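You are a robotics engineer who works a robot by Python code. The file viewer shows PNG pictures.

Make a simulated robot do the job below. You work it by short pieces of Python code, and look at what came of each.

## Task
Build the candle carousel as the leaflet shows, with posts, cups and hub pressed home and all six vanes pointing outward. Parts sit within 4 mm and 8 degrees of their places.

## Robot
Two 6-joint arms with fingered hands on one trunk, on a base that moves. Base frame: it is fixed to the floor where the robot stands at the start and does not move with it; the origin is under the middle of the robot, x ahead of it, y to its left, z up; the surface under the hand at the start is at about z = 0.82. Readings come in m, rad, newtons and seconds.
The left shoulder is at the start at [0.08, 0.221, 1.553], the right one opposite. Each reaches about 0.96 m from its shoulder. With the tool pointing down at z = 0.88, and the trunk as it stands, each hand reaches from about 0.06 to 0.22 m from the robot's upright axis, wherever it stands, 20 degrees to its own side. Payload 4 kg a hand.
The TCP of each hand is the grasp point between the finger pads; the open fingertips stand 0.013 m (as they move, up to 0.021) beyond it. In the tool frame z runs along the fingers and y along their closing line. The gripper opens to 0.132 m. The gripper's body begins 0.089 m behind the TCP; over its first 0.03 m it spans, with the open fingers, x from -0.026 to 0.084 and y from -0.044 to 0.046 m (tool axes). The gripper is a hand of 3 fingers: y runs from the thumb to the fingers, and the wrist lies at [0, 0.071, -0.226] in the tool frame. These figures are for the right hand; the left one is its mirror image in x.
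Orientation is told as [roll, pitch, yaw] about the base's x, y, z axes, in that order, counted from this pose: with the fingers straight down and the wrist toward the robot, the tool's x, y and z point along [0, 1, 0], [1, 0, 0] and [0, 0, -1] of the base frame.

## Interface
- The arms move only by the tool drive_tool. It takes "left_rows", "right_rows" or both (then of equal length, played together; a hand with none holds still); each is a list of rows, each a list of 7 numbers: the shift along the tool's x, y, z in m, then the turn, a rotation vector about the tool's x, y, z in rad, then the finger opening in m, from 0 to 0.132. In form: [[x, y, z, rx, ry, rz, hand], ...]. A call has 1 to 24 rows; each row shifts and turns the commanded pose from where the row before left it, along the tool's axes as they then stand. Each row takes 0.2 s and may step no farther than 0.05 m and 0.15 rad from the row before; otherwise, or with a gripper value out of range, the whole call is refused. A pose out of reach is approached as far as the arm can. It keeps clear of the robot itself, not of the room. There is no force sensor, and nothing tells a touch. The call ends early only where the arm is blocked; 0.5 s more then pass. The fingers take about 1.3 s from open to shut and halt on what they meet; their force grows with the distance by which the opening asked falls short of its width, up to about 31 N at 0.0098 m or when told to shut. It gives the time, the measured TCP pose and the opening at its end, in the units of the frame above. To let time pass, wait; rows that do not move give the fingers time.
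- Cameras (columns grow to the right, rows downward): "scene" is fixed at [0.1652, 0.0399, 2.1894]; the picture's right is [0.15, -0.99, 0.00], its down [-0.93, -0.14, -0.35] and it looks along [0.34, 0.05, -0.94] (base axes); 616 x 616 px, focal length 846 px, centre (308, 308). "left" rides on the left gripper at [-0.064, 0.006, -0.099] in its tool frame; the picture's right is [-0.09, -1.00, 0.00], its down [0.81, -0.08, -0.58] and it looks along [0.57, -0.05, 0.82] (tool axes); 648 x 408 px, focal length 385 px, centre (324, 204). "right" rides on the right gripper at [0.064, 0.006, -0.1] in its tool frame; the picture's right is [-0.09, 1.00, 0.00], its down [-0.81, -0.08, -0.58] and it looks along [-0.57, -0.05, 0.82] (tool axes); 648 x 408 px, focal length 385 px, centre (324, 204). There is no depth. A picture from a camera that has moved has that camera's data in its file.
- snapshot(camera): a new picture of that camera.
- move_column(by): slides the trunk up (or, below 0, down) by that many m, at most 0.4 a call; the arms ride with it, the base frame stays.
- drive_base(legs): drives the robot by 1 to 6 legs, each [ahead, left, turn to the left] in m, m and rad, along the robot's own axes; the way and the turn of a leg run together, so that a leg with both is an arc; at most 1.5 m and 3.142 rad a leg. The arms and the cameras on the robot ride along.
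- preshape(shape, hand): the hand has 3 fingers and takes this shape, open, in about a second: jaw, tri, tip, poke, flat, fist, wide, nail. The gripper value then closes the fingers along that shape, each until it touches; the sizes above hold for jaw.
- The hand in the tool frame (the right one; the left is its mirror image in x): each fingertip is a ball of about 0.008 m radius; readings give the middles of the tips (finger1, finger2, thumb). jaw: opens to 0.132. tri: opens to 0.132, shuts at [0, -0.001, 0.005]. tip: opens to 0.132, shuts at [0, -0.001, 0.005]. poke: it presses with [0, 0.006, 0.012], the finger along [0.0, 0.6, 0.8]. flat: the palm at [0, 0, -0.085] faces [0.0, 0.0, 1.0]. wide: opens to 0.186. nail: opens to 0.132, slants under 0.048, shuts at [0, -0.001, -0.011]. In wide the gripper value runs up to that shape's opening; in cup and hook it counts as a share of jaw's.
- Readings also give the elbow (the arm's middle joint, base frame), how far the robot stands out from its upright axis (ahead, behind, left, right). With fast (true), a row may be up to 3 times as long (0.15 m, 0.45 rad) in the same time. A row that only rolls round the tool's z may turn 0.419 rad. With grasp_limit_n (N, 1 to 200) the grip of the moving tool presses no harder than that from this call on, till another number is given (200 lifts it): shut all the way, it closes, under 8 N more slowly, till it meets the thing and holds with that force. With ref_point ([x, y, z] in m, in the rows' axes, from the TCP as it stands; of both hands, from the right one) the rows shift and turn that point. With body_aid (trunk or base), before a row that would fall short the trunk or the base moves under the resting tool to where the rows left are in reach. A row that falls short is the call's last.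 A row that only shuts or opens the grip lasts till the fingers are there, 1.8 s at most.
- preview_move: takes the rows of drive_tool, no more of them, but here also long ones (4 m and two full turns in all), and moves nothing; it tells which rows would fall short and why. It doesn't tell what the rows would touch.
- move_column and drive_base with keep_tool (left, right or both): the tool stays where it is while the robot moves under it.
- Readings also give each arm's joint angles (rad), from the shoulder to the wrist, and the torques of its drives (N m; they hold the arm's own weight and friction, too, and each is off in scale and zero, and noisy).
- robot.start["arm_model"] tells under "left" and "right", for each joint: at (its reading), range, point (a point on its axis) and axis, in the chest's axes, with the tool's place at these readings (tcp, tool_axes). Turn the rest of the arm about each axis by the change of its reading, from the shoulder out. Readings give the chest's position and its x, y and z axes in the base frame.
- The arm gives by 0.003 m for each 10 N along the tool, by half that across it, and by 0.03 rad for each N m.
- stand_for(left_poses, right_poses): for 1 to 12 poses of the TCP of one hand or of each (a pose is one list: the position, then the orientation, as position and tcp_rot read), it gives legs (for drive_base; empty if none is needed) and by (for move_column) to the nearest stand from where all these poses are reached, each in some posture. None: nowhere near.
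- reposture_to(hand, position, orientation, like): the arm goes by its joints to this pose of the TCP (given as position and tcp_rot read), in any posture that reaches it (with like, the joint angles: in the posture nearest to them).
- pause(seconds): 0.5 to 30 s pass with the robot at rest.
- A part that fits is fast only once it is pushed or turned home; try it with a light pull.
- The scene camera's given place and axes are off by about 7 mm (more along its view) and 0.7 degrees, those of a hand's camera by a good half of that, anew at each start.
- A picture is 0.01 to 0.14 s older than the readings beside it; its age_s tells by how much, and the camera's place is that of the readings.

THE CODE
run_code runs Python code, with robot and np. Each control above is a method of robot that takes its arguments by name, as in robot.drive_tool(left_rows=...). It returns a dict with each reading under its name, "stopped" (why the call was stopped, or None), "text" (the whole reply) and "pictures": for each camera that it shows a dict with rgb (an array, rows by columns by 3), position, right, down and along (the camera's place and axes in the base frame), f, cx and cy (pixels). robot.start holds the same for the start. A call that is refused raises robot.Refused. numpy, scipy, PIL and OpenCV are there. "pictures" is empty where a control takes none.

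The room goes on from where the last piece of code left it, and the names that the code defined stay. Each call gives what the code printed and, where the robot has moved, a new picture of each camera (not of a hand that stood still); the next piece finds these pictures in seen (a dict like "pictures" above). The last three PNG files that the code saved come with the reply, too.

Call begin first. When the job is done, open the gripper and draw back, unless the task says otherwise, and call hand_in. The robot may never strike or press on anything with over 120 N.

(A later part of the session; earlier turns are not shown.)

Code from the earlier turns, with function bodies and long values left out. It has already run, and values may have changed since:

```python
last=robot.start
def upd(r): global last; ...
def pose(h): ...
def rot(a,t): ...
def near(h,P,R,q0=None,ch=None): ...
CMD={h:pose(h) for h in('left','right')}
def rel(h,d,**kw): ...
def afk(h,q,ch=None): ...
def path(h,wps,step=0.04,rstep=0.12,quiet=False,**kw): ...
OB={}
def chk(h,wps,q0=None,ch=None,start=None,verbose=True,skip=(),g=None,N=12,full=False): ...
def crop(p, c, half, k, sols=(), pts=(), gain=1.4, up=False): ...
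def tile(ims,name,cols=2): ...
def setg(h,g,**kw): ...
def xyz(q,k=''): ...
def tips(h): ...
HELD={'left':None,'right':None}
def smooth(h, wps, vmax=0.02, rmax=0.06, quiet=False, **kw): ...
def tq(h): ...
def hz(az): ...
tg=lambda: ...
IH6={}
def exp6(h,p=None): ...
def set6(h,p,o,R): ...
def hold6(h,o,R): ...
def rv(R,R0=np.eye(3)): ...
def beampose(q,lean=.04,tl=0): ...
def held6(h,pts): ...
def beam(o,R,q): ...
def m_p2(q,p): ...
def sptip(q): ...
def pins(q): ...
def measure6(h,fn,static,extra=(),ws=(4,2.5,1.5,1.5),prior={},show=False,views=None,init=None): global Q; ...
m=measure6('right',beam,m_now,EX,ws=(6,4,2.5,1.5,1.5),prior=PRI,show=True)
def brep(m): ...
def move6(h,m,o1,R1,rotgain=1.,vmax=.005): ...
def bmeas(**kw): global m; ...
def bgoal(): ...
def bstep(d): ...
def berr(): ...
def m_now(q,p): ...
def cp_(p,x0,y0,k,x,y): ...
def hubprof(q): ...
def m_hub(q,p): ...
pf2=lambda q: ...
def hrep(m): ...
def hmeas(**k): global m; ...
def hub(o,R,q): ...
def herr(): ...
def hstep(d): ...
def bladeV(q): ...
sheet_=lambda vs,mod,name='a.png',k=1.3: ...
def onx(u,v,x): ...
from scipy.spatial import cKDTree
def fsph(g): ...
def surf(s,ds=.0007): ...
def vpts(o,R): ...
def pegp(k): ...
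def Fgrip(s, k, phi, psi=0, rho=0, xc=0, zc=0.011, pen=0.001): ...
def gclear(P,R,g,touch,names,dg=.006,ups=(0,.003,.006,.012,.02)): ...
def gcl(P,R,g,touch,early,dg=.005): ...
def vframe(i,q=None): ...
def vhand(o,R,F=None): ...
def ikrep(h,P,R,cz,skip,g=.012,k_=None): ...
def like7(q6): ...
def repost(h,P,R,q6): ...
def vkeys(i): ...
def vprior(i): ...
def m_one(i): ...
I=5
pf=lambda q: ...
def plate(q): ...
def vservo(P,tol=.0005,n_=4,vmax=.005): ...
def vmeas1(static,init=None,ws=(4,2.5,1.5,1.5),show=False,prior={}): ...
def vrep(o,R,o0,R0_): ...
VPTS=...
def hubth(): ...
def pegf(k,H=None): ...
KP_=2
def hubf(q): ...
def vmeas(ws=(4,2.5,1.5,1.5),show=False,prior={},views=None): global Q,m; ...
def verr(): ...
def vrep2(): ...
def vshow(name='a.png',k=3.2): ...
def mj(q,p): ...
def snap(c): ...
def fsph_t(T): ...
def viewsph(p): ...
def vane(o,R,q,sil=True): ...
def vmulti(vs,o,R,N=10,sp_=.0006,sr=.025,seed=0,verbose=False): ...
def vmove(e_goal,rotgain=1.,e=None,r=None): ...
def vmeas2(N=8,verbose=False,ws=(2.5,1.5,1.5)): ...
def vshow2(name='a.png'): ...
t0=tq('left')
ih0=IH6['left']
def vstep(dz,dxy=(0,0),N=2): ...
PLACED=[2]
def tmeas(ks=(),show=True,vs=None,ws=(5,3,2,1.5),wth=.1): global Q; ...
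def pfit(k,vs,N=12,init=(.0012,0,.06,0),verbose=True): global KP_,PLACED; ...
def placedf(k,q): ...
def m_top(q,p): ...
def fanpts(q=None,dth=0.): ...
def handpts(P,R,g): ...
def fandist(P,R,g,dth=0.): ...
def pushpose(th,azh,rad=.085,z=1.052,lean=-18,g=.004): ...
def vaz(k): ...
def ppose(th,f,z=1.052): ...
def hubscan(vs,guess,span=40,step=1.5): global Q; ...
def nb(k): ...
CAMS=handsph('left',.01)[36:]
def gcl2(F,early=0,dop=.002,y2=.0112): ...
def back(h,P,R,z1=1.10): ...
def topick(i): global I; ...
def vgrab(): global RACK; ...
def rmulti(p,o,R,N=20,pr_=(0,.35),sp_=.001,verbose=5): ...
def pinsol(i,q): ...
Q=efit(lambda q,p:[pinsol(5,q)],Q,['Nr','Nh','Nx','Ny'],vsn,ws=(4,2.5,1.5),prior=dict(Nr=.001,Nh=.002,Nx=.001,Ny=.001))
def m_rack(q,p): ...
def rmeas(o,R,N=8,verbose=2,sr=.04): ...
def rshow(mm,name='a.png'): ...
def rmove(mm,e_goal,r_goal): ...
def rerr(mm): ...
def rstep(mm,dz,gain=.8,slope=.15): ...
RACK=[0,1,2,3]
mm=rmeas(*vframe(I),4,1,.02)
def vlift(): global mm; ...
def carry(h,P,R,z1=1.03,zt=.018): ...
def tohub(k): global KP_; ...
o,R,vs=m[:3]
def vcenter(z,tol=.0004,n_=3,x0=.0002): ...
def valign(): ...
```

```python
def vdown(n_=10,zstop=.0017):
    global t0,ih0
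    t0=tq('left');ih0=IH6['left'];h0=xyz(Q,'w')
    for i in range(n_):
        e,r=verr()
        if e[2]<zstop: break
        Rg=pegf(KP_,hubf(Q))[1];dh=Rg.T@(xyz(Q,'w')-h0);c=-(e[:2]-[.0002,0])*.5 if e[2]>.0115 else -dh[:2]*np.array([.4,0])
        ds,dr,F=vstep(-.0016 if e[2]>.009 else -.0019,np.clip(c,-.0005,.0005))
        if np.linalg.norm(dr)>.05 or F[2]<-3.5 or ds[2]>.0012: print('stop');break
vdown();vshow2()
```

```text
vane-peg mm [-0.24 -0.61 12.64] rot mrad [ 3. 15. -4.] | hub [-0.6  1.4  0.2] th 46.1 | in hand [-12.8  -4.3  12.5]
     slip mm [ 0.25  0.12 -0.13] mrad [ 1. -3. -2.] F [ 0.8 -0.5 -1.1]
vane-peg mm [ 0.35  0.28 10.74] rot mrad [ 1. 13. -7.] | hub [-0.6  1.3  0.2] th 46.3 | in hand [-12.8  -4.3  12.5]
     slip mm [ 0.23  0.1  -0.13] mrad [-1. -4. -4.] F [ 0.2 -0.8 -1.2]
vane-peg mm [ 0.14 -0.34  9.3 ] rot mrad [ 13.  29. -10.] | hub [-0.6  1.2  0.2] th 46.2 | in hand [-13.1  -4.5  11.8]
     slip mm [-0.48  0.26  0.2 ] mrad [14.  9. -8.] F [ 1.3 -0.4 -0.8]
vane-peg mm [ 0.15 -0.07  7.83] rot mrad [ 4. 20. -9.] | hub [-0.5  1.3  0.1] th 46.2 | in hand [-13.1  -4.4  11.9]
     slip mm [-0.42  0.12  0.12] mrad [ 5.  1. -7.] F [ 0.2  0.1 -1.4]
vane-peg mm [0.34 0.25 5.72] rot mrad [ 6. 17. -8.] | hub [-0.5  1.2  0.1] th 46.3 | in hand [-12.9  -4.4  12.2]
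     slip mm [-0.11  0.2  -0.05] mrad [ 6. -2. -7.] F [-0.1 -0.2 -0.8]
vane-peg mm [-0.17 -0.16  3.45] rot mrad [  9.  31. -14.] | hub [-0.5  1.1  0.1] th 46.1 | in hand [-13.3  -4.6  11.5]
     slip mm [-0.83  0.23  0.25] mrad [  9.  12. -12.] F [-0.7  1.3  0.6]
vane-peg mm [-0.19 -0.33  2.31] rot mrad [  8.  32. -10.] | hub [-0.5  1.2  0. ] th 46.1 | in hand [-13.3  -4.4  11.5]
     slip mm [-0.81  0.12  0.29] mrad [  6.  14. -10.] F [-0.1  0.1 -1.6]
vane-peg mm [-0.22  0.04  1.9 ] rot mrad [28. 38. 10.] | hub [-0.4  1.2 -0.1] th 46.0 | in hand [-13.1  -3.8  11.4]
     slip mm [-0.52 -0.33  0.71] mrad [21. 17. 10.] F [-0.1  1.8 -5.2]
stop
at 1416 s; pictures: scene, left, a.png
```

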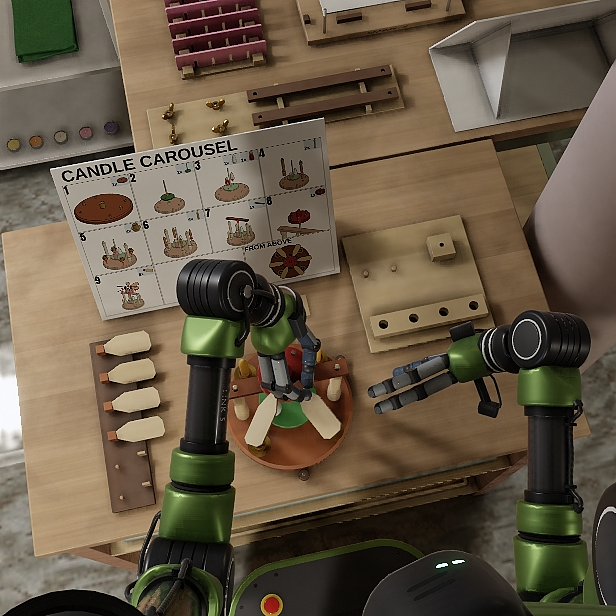

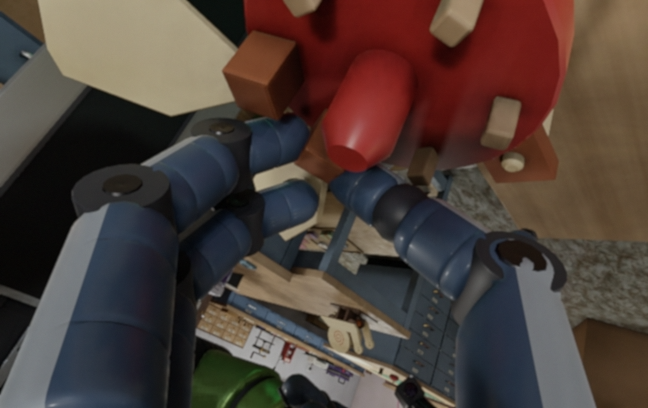

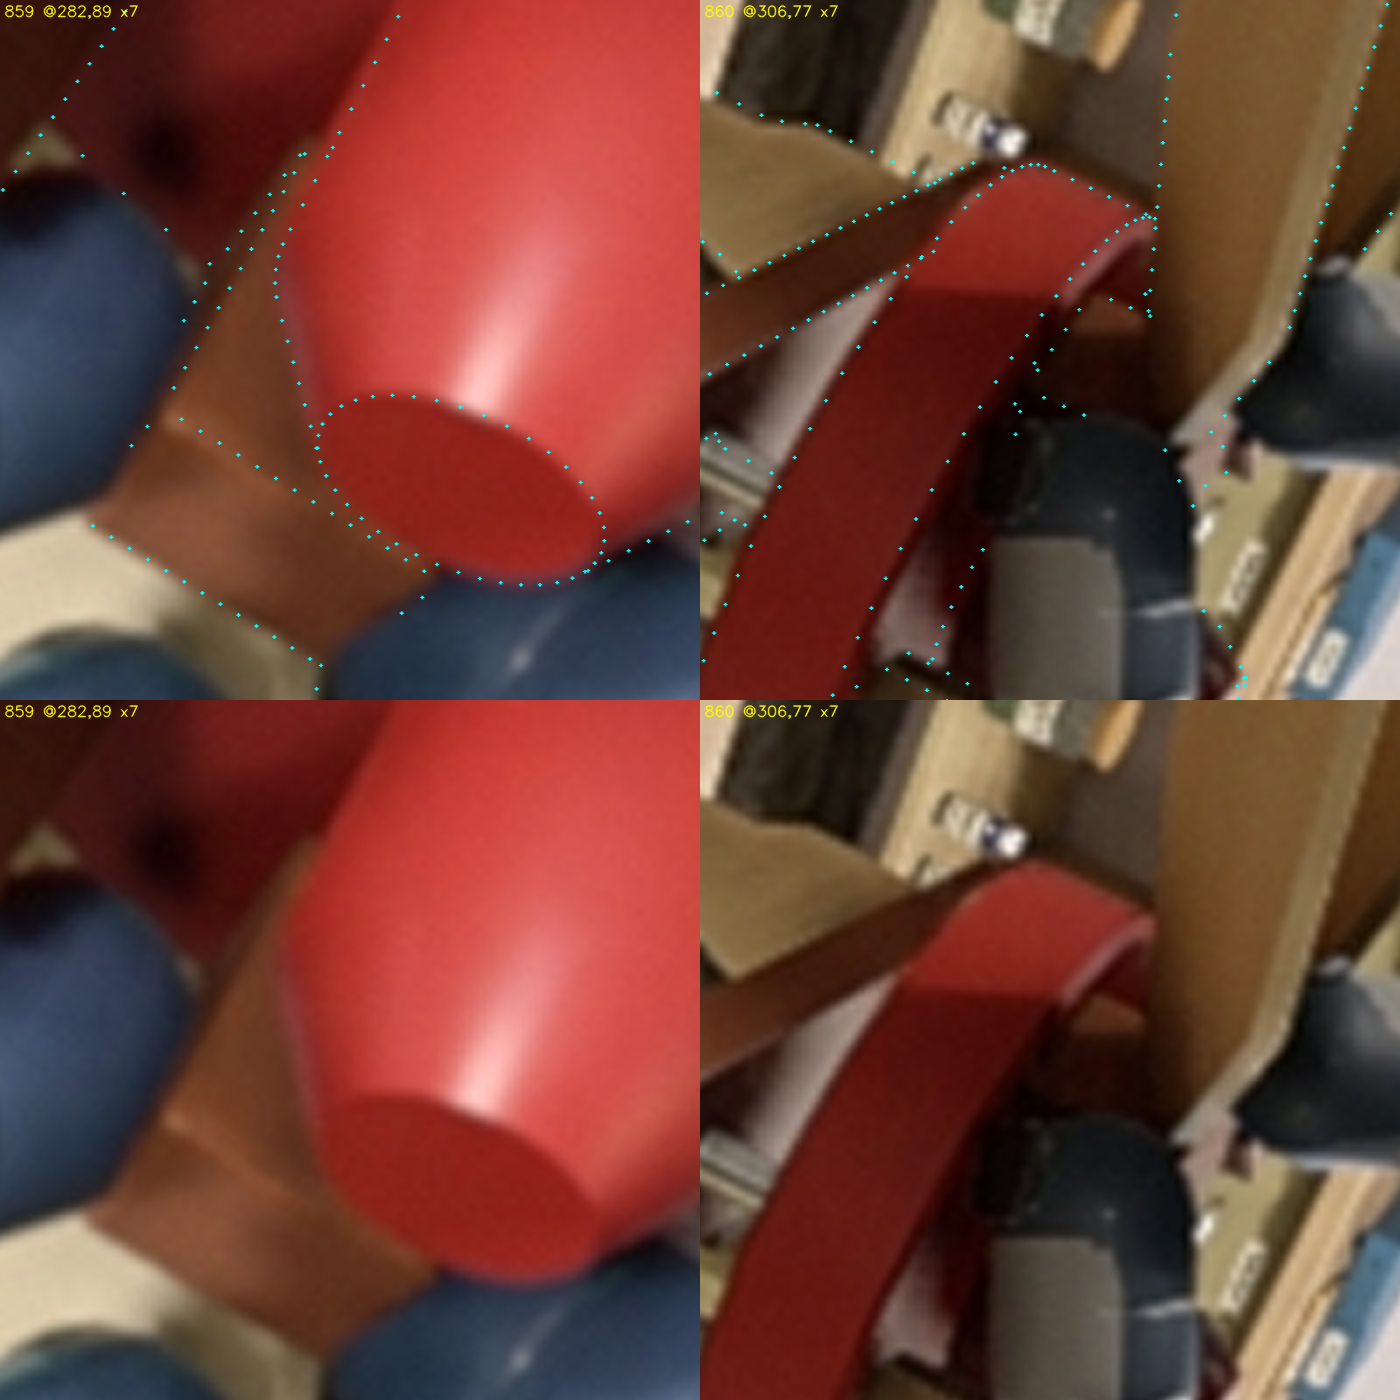

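```python
def vrelease(g=.016):
    global vs
    rel('left',[0,0,.0014],step=.002,quiet=True)
    setg('left',g,grasp_limit_n=8);upd(robot.pause(seconds=.5));tips('left')
    rel('left',[0,0,.008],step=.003,quiet=True);rel('left',[0,0,.028],step=.008,quiet=True)
    HELD['left']=None;k=KP_;PLACED.append(k)
    Q.update({'V%dx'%k:0.,'V%dy'%k:0.,'V%dz'%k:.0017,'V%drx'%k:.02,'V%dry'%k:.07,'V%drz'%k:0.})
    vs=[snap('left'),snap('right')];hubscan(vs[1:],np.degrees(Q['wth']),6,1);tmeas(vs=vs,ws=(7,5,3,2,1.5),show=False);pfit(k,vs,8,init=(.0017,.02,.07,0),verbose=False)
    print('hub th',np.degrees(Q['wth']))
    tile([crop(p,pegf(k,hubf(Q))[0]+hz(-135)*.02,(100,100),3.6,m_top(Q,p)) for p in vs],'a.png')
vrelease()
```

```text
left open 0.0152 tips [[-12.3, 16.9, 6.2], [11.8, 11.9, 3.8], [-0.1, -14.5, 2.9]]
scan [[0.49, 45.95], [0.4, 46.95], [0.37, 44.95]]
vane 3 mm [-0.24  0.11  1.9 ] deg [ 1.7  4.3 -0.2]
hub th 45.832794229881145
at 1421 s; pictures: scene, left, a.png
```

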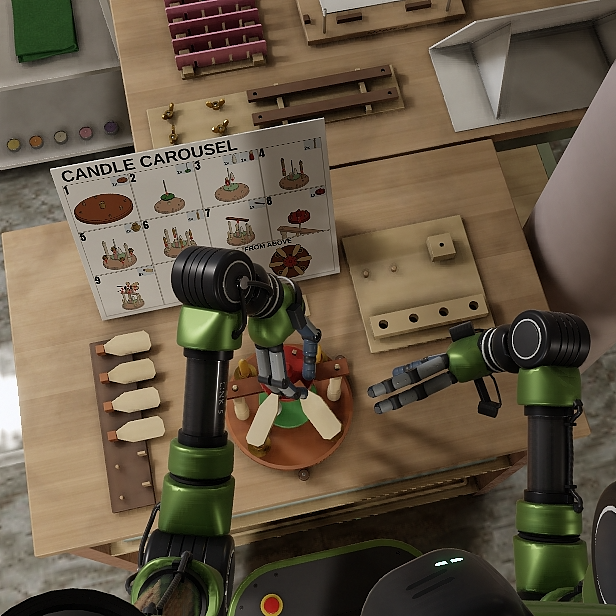

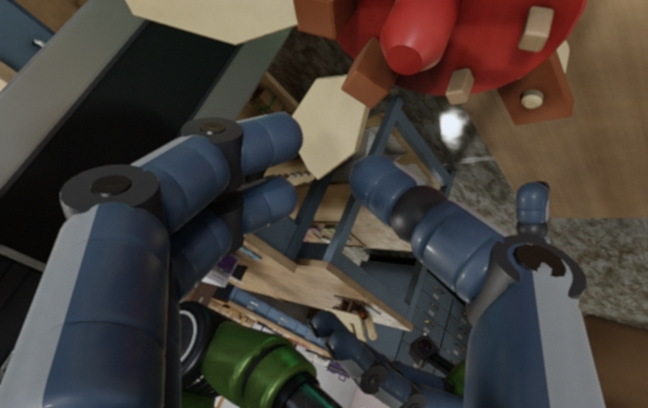

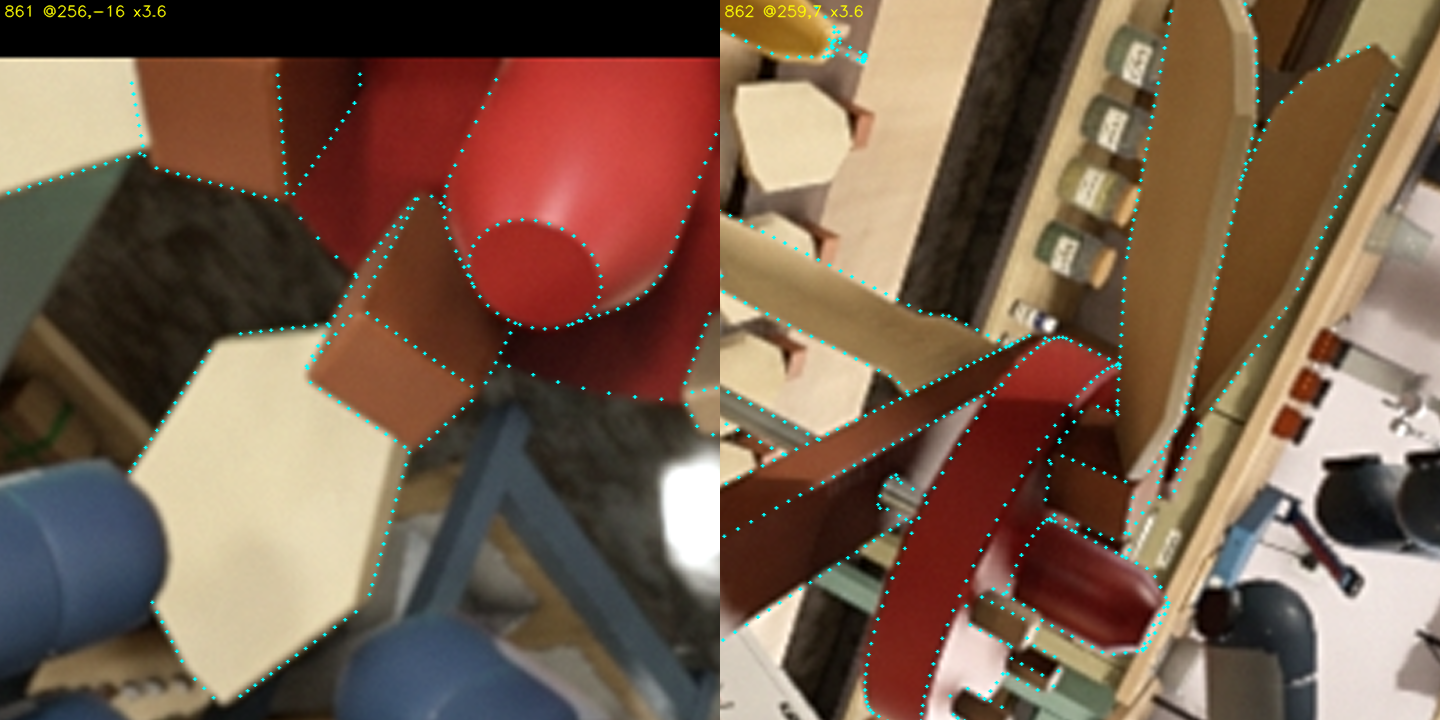

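```python
SKF=('hubtop','knob','spindle','fan')
def turn(k,target,rate=1.9):
    global vs
    a0=vaz(k);a0=a0-360 if a0>0 else a0
    fz=lambda t:np.clip((-103-t)/77,0,1)
    setg('left',.004,grasp_limit_n=8)
    off=CMD['left'][0]-pose('left')[0];off=np.array([.0008,-.0015,.0003])
    pp=lambda t:(ppose(t,fz(t))[0]+off,ppose(t,fz(t))[1])
    P,R=pp(a0+24);W=[(P+[0,0,.035],R),(P,R)]
    r=chk('left',W,skip=SKF,verbose=False,full=True);fd=[round(fandist(P_-off,R_,.004)[0],4) for P_,R_ in W];print(r,fd)
    assert r[0]>.05 and r[1][0]>.012 and min(fd)>.004
    path('left',W[:1],step=.015,rstep=.06,quiet=True);smooth('left',W[1:],vmax=.01,quiet=True)
    ths=np.linspace(a0+24,target+14.5,int((a0+24-target-14.5)/rate)+1)[1:];W=[pp(t) for t in ths]
    r=chk('left',W,skip=SKF,verbose=False,full=True,N=1);print(r);assert r[0]>.05 and r[1][0]>.012
    path('left',W,step=.01,rstep=.05,quiet=True);upd(robot.pause(seconds=.6))
    rel('left',hz(ths[-1]+90)*.004+[0,0,.004],step=.002,quiet=True);rel('left',[0,0,.035],step=.008,quiet=True)
    g_=np.degrees(Q['wth'])+target-a0;dp=vs[-1]['dp'].copy()
    p=snap('right');p['dp']=dp;hubscan([p],g_,15);vs=tmeas([],vs=[p],show=False);print('hub th',np.degrees(Q['wth']),'vane az',vaz(k))
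    tile([crop(p,(360,150),(200,150),2.5,m_top(Q,p))],'a.png',1)
turn(3,-195)
```

```text
(0.2017235617733939, (0.016, 'other'), np.float64(0.020740993521491502)) [np.float64(0.0304), np.float64(0.0081)]
(0.16042074205917656, (0.019, 'other'), np.float64(0.01068442316161633))
scan [[0.4, -15.0], [0.39, -13.5], [0.39, -12.0]]
hub th -14.976860267628382 vane az 165.02313973237165
at 1437 s; pictures: scene, left, a.png
```

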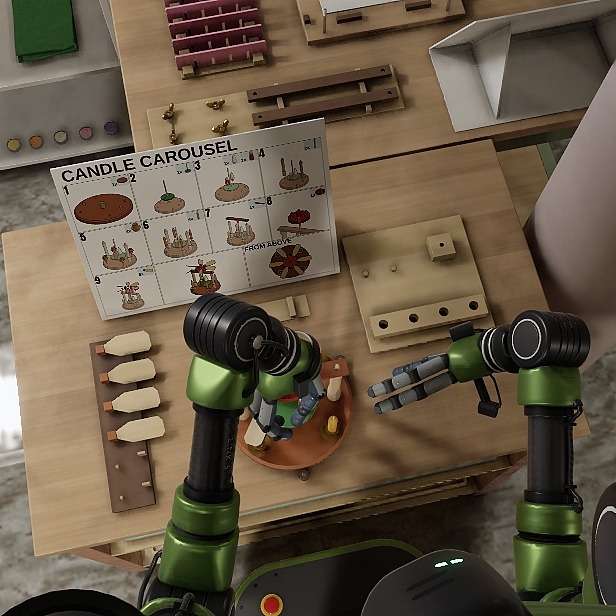

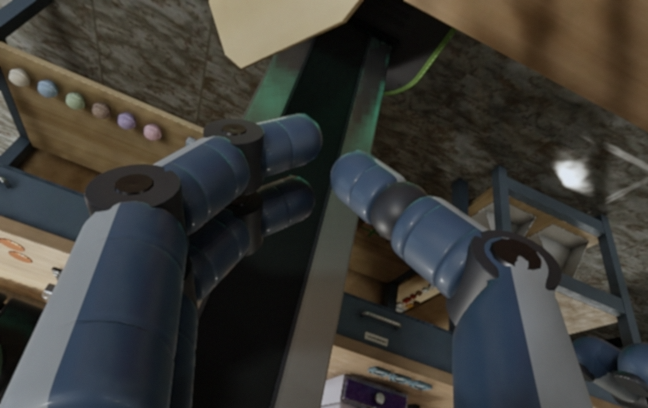

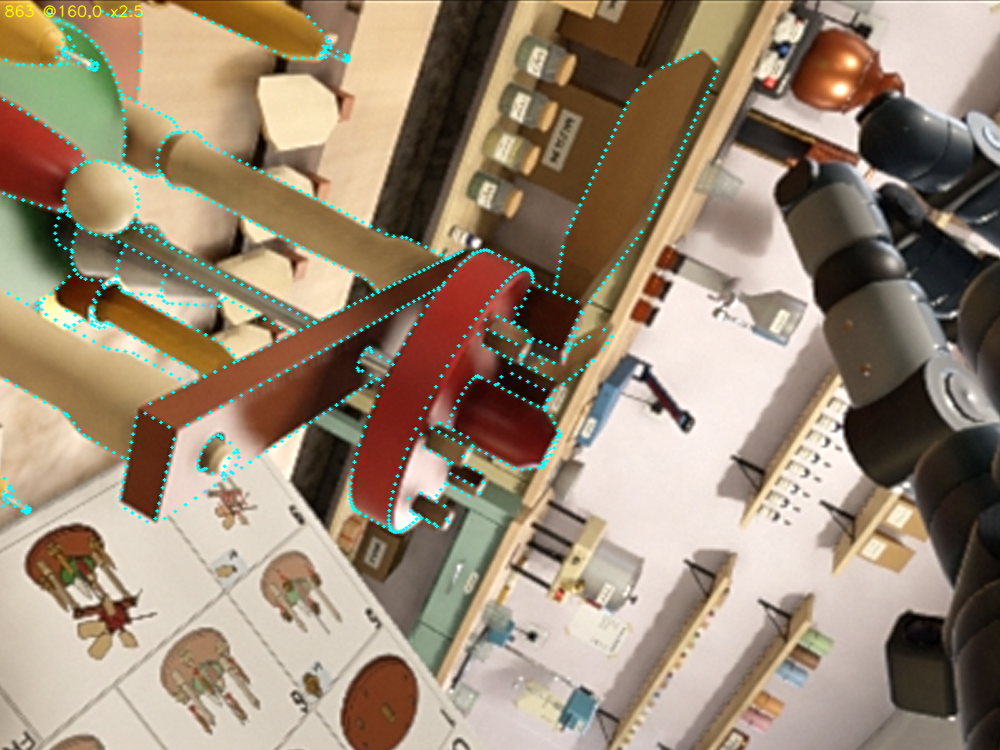

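```python
def vclose():
    global RACK,mm
    for g in(.0125,.009,.0055):
        setg('left',g,grasp_limit_n=9);upd(robot.pause(seconds=.4));tips('left')
    RACK=[i for i in RACK if i!=I];mm=rmeas(*vframe(I),4,1,.02);rshow(mm)
p=topick(3);vclose()
```

```text
(0.0663774242988926, (0.025, 'fan'), np.float64(0.13746666429031373))
left t 1446.5 P [0.4058 0.3973 0.8924] err mm [ 1.5  2.3 -2.5] mrad [ -4.   1. -10.] open 0.0155 q [ 0.55 -0.01  1.51 -2.59  1.14 -0.12] cz 1.5403
to go [  1.5  -1.8 -21.8]
to go [ 0.3  0.1 -1.7]
to go [  0.4   0.1 -14.7]
to go [-0.1  0.9  0.7]
to go [ -0.1   0.9 -11.3]
to go [-0.6 -0.2 -1.2]
to go [ 0.7 -0.8 -0.5]
to go [ 0.4 -0.3 -0.8]
rot err [-0.003  -0.0023 -0.0115]
Traceback (most recent call last):
  File "code309", line 6, in <module>
    p=topick(3);vclose()
                ~~~~~~^^
  File "code309", line 4, in vclose
    setg('left',g,grasp_limit_n=9);upd(robot.pause(seconds=.4));tips('left')
                                       ~~~~~~~~~~~^^^^^^^^^^^^
Refused: 0.4 is not a number from 0.5 to 30
at 1453 s; pictures: scene, left
```

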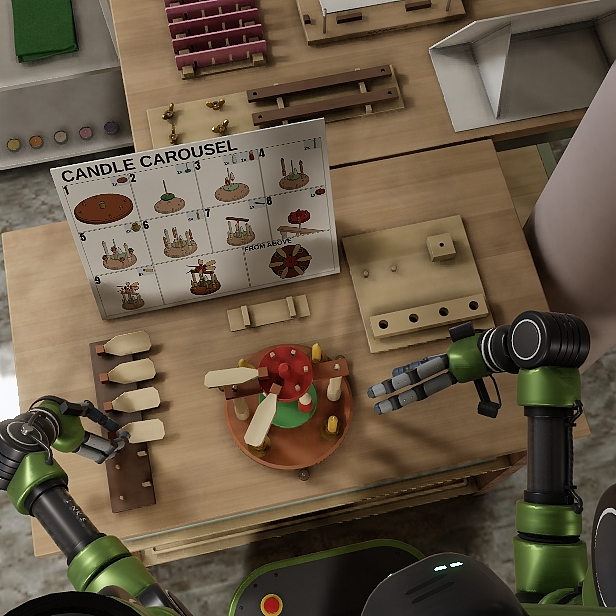

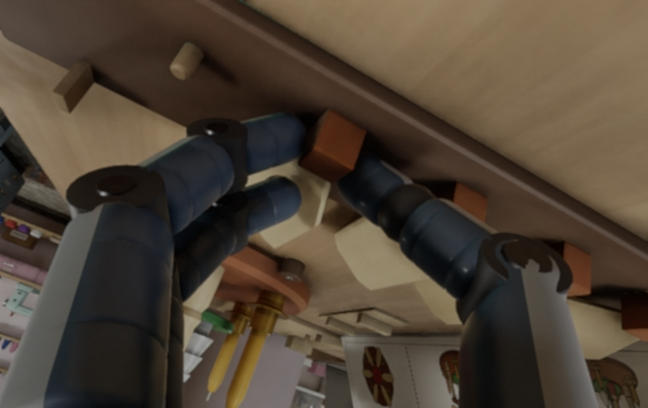

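```python
def vclose(gs=(.0125,.009,.0055)):
    global RACK,mm
    for g in gs:
        setg('left',g,grasp_limit_n=9);upd(robot.pause(seconds=.5));tips('left')
    RACK=[i for i in RACK if i!=I];mm=rmeas(*vframe(I),4,1,.02);rshow(mm)
vclose((.009,.0055));vlift()
```

```text
left open 0.0116 tips [[-11.9, 12.7, 5.2], [12.1, 10.3, 3.5], [0.2, -11.4, 3.3]]
left open 0.0115 tips [[-11.9, 12.7, 5.2], [12.1, 10.3, 3.5], [0.2, -11.4, 3.3]]
[0.6  0.76] [-0.3 -0.7  0.8] [  3.  22. -50.]
   in hand [-12.4  -3.2  11.9] open 0.0115
[0.62 0.83] [-1.1 -0.8  2.5] [ 30.  50. -51.]
   in hand [-13.3  -3.4  11.4] open 0.0096
[0.62 0.88] [-2.1 -0.7  4.9] [ 67.  84. -35.]
   in hand [-13.7  -3.7  10.9] open 0.0091
[0.61 0.86] [-2.  -1.   9.3] [ 95.  82. -40.]
   in hand [-13.6  -4.   10.9] open 0.0091
[0.59 0.88] [-1.7 -2.5 13.7] [ 77.  79. -20.]
   in hand [-13.6  -3.5  11.1] open 0.0099
[0.57 0.9 ] [-2.  -1.3 20.7] [ 68.  84. -16.]
   in hand [-13.6  -3.5  11.2] open 0.0099
left open 0.0099 tips [[-11.9, 13.8, 6.2], [11.3, 11.0, 4.4], [0.2, -11.4, 3.3]]
at 1458 s; pictures: scene, left, a.png
```

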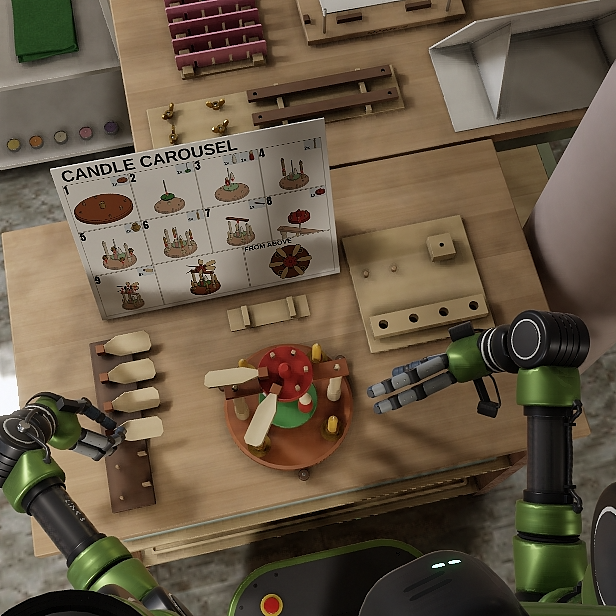

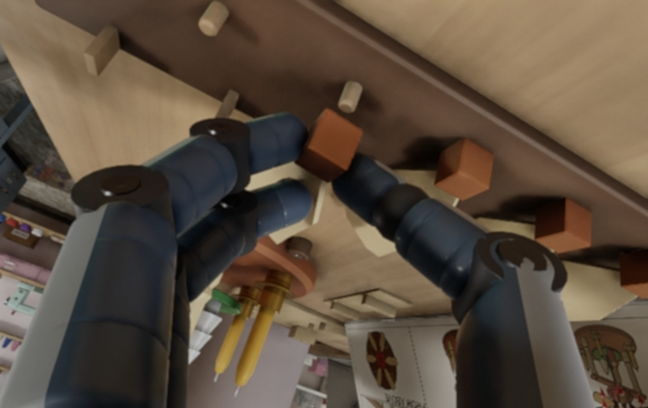

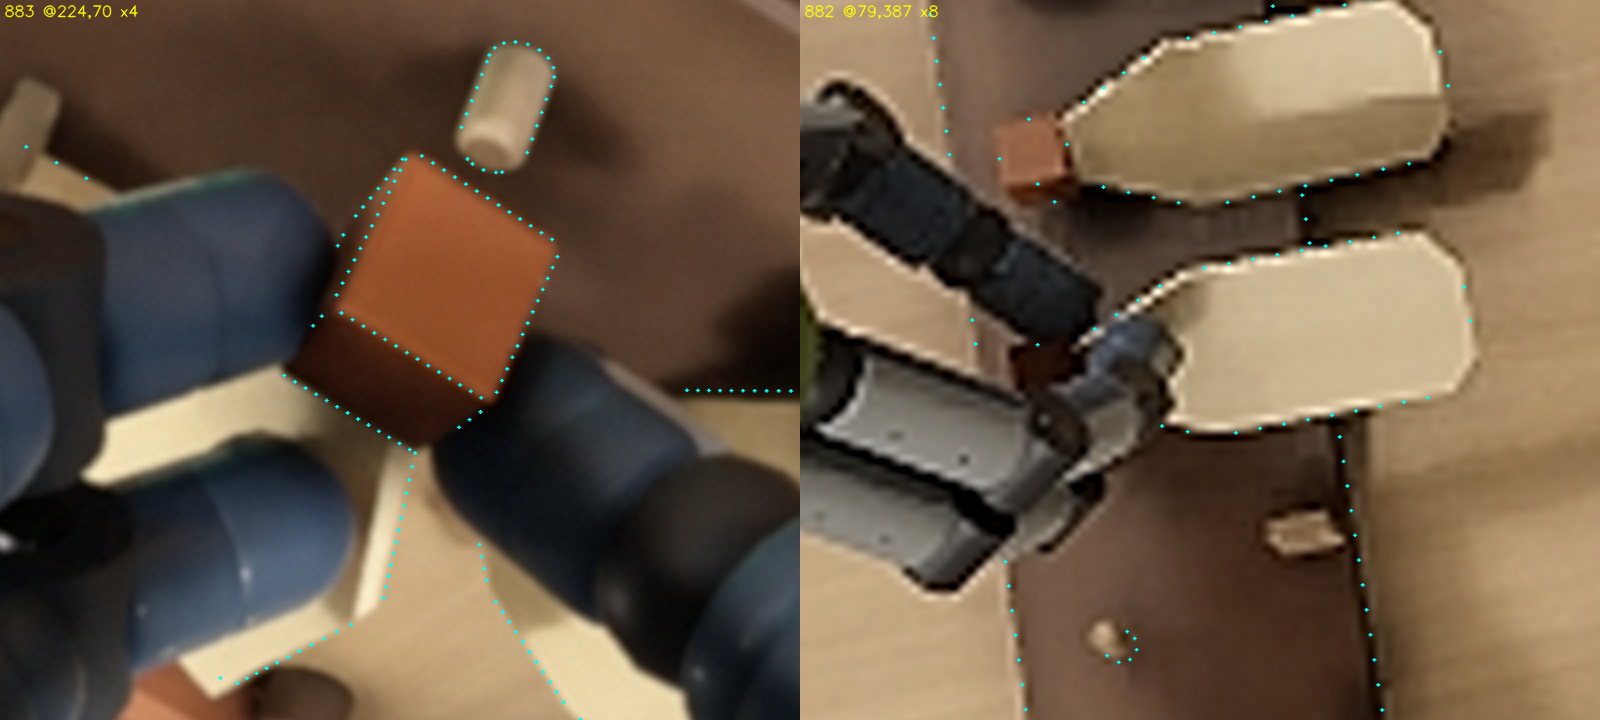

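```python
def roomrep(dz=.0017):
    og,Rg=pegf(KP_,hubf(Q));P,R=hold6('left',og+[0,0,dz],Rg@rot([0,1,0],.02));S=np.vstack([fsph_t(np.array(last['left_fingertips'])),CAMS]);X=P+S[:,:3]@R.T
    d=cKDTree(fanpts()).query(X)[0]-S[:,3];print('room mm: f1 %.1f f2 %.1f thumb %.1f body %.1f'%tuple(d[a:b].min()*1e3 for a,b in[(0,19),(19,38),(38,57),(57,99)]))
tohub(4);roomrep();valign();vshow2()
```

```text
peg az -134.97686026762835
(0.16294819614802036, (0.012, 'fan'), np.float64(0.19077512574639965))
Traceback (most recent call last):
  File "code311", line 4, in <module>
    tohub(4);roomrep();valign();vshow2()
    ~~~~~^^^
  File "code304", line 12, in tohub
    r=chk('left',W[:-1],verbose=False,full=True,N=3);print(r);assert r[0]>.04 and r[1][0]>.015 and r[2]<.4
                                                                     ^^^^^^^^^^^^^^^^^^^^^^^^^^^^^^^^^^^^^
AssertionError
at 1458 s; pictures: none, as the robot has not moved
```

```python
def carry(h,P,R,z1=1.06,zt=.022):
    P0,R0_=CMD[h];q0=near(h,P0,R0_)[0]
    P1=np.array([P0[0],P0[1],z1]);q1=near(h,P1,R0_,q0)[0];P2=P+[0,0,zt];q2=near(h,P2,R,q1)[0]
    W=[(P1,R0_)];N=14
    for t in np.linspace(0,1,N+1)[1:]:
        Pj,Rj=afk(h,q1+(q2-q1)*t)[:2];Pl=P1+(P2-P1)*t;Pl[2]=P1[2]+(P2[2]-P1[2])*min(1,t*5);W.append((Pl,Rj))
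    W[-1]=(P2,R);return W+[(P,R)]
tohub(4);roomrep();valign();vshow2()
```

```text
peg az -134.97686026762835
(0.15402313741871954, (0.026, 'fan'), np.float64(0.22259383342428607))
left t 1466.8 P [0.4722 0.098  1.0856] err mm [0.7 0.7 0.3] mrad [-7. -0. -6.] open 0.0091 q [-0.29  0.18  1.81 -2.51  1.81 -0.04] cz 1.5402
vane-peg mm [-0.8  -0.28 33.77] rot mrad [-30. -18. -45.] | hub [-1.  1. -0.] th -15.1 | in hand [-13.9  -3.6  10.8]
room mm: f1 2.0 f2 25.6 thumb 25.5 body 53.9
vane-peg mm [ 0.85 -1.14 18.57] rot mrad [-3. 15. -3.] | hub [-0.8  1.2  0.2] th -14.8 | in hand [-13.4  -3.7  11.7]
vane-peg mm [ 0.01 -0.   15.63] rot mrad [ 8.  6. 14.] | hub [-0.7  1.4  0.3] th -14.8 | in hand [-13.2  -3.8  12. ]
at 1469 s; pictures: scene, left, a.png
```

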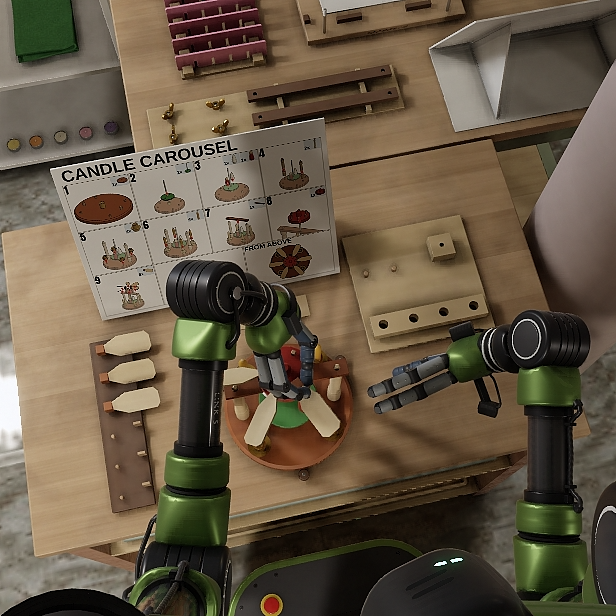

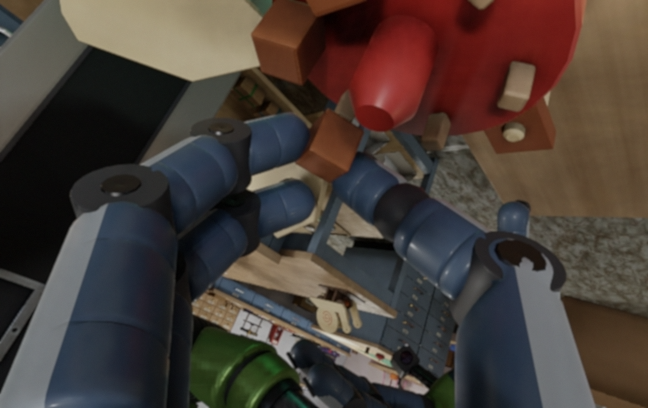

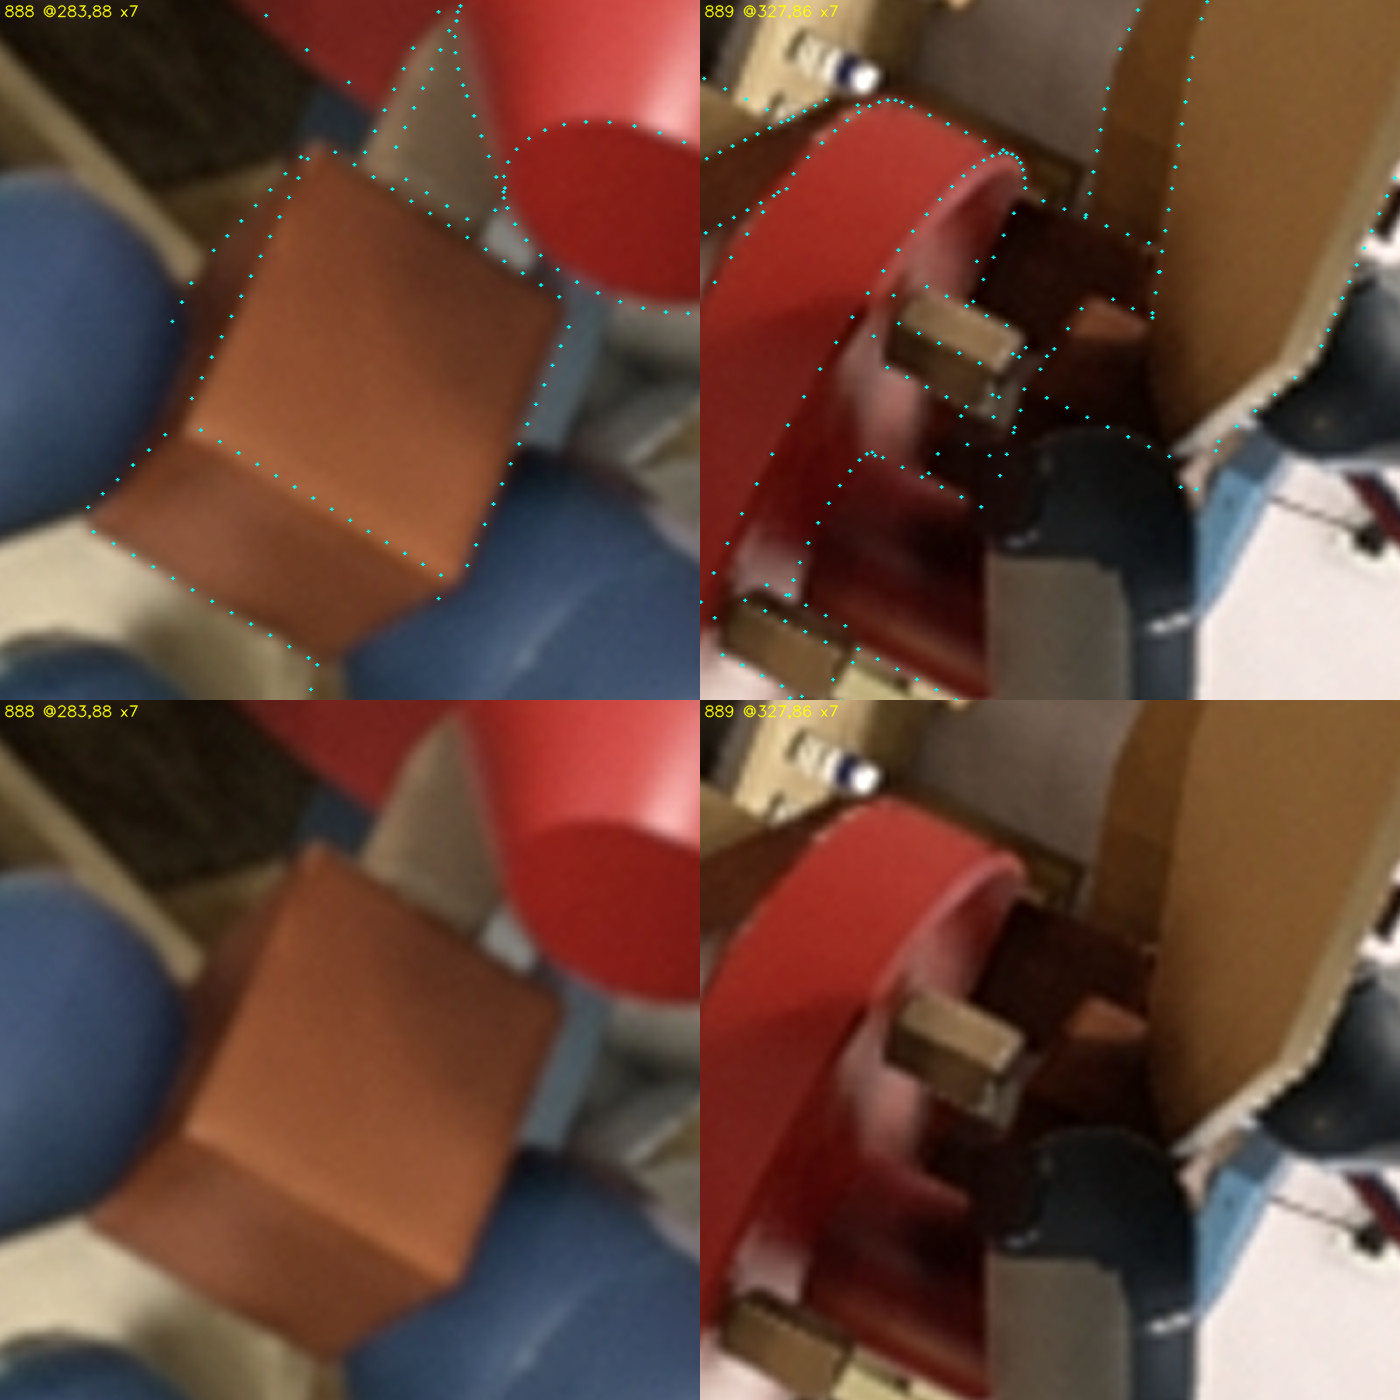

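```python
vdown(11);vshow2()
```

```text
vane-peg mm [ 0.14  0.4  13.55] rot mrad [ 7.  3. 14.] | hub [-0.6  1.5  0.2] th -14.8 | in hand [-13.2  -3.8  12. ]
     slip mm [0.06 0.   0.01] mrad [-2. -1.  0.] F [-0.3 -0.2  0.1]
vane-peg mm [ 0.67  0.45 11.79] rot mrad [ 6.  2. 12.] | hub [-0.6  1.5  0.2] th -14.8 | in hand [-13.1  -3.8  12.1]
     slip mm [ 0.16  0.08 -0.05] mrad [-2. -3. -1.] F [0.8 0.3 0.1]
vane-peg mm [ 0.61  0.3  10.16] rot mrad [14. 32.  7.] | hub [-0.8  1.4  0.3] th -14.6 | in hand [-13.3  -4.   11.7]
     slip mm [-0.32  0.12  0.11] mrad [ 9. 23. -4.] F [-0.7  0.4  0.8]
vane-peg mm [0.39 0.04 8.61] rot mrad [22. 10.  8.] | hub [-0.7  1.4  0.2] th -14.8 | in hand [-13.2  -4.   11.9]
     slip mm [-0.15  0.25  0.05] mrad [16. -0. -4.] F [-0.4  1.7 -0.1]
vane-peg mm [-0.    0.03  6.57] rot mrad [13. 17.  9.] | hub [-0.8  1.6  0.2] th -15.0 | in hand [-13.4  -4.   11.8]
     slip mm [-0.29  0.1   0.02] mrad [ 5.  9. -8.] F [-0.2  0.1  0.2]
vane-peg mm [-0.24  0.22  4.61] rot mrad [15. 14. 10.] | hub [-0.8  1.5  0.2] th -15.0 | in hand [-13.4  -4.   11.8]
     slip mm [-0.29  0.1  -0.02] mrad [ 7.  7. -8.] F [-0.1  0.6 -0.4]
vane-peg mm [-0.5   0.41  3.07] rot mrad [19. 15.  6.] | hub [-0.8  1.5  0.2] th -15.1 | in hand [-13.5  -4.   11.6]
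     slip mm [-0.51  0.07  0.13] mrad [ 10.   7. -12.] F [-0.2  0.9 -0. ]
vane-peg mm [-0.47  0.    1.88] rot mrad [25.  3.  5.] | hub [-0.6  1.6  0.1] th -15.1 | in hand [-13.2  -3.9  11.7]
     slip mm [-0.2   0.13  0.19] mrad [ 15.  -6. -14.] F [ 0.2  1.6 -0.6]
vane-peg mm [-0.54  0.09  1.72] rot mrad [27. 18. 27.] | hub [-0.7  1.5  0.1] th -15.4 | in hand [-13.3  -3.   11.3]
     slip mm [-0.21 -0.76  0.81] mrad [17.  7.  5.] F [ 0.8  1.9 -4.4]
stop
at 1474 s; pictures: scene, left, a.png
```

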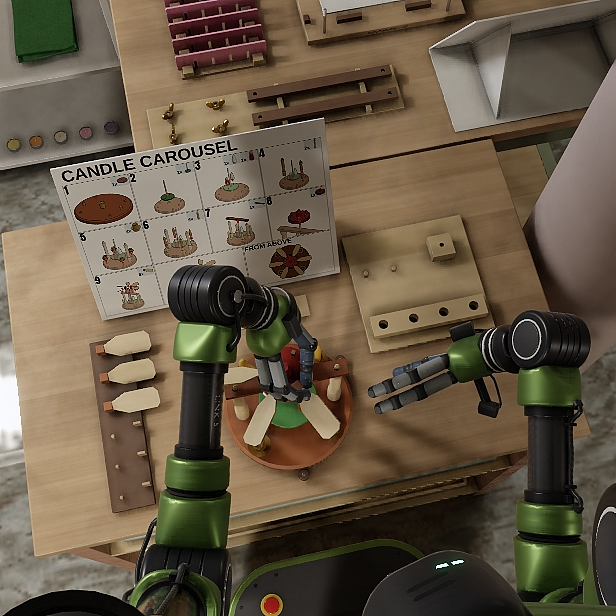

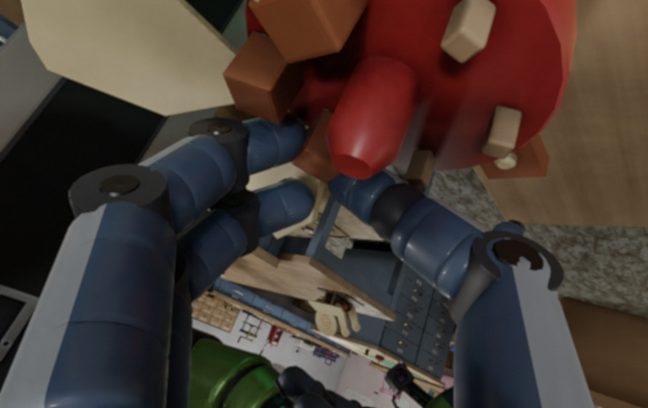

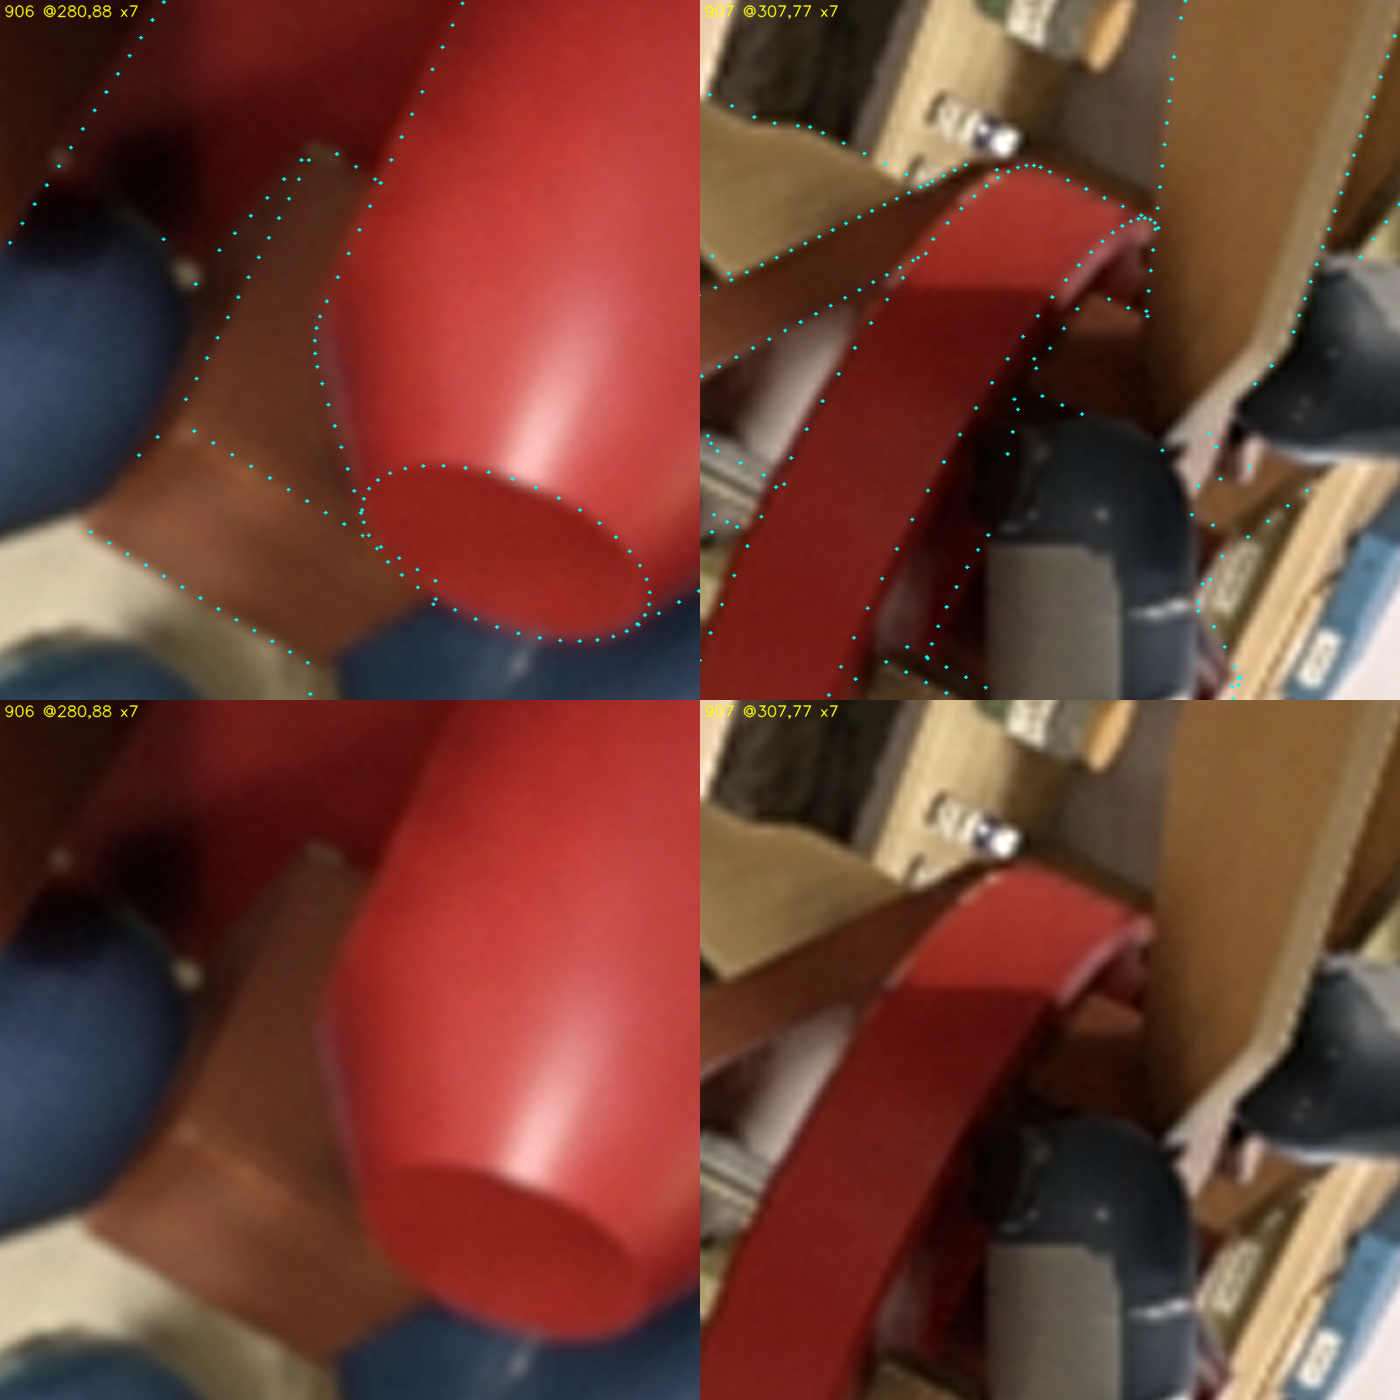

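```python
vrelease()
import shutil;shutil.copy('a.png','b.png')
e_=np.array([Q['V4z'],Q['V4ry']]);assert e_[0]<.003 and e_[1]<.11
turn(4,-195)
```

```text
left open 0.0141 tips [[-12.4, 15.6, 6.2], [11.7, 13.3, 3.9], [0.1, -12.4, 3.0]]
scan [[0.45, -14.38], [0.42, -15.38], [0.37, -13.38]]
vane 4 mm [-0.27  0.09  2.04] deg [ 1.5  4.4 -0. ]
hub th -15.48887985857077
(0.204240052068402, (0.017, 'other'), np.float64(0.02231381214043815)) [np.float64(0.0308), np.float64(0.0089)]
(0.15865732665431054, (0.019, 'other'), np.float64(0.010773551245227608))
scan [[0.47, -76.5], [0.41, -75.0], [0.4, -78.0]]
hub th -76.16324116163135 vane az 163.83675883836867
at 1496 s; pictures: scene, left, b.png, a.png
```

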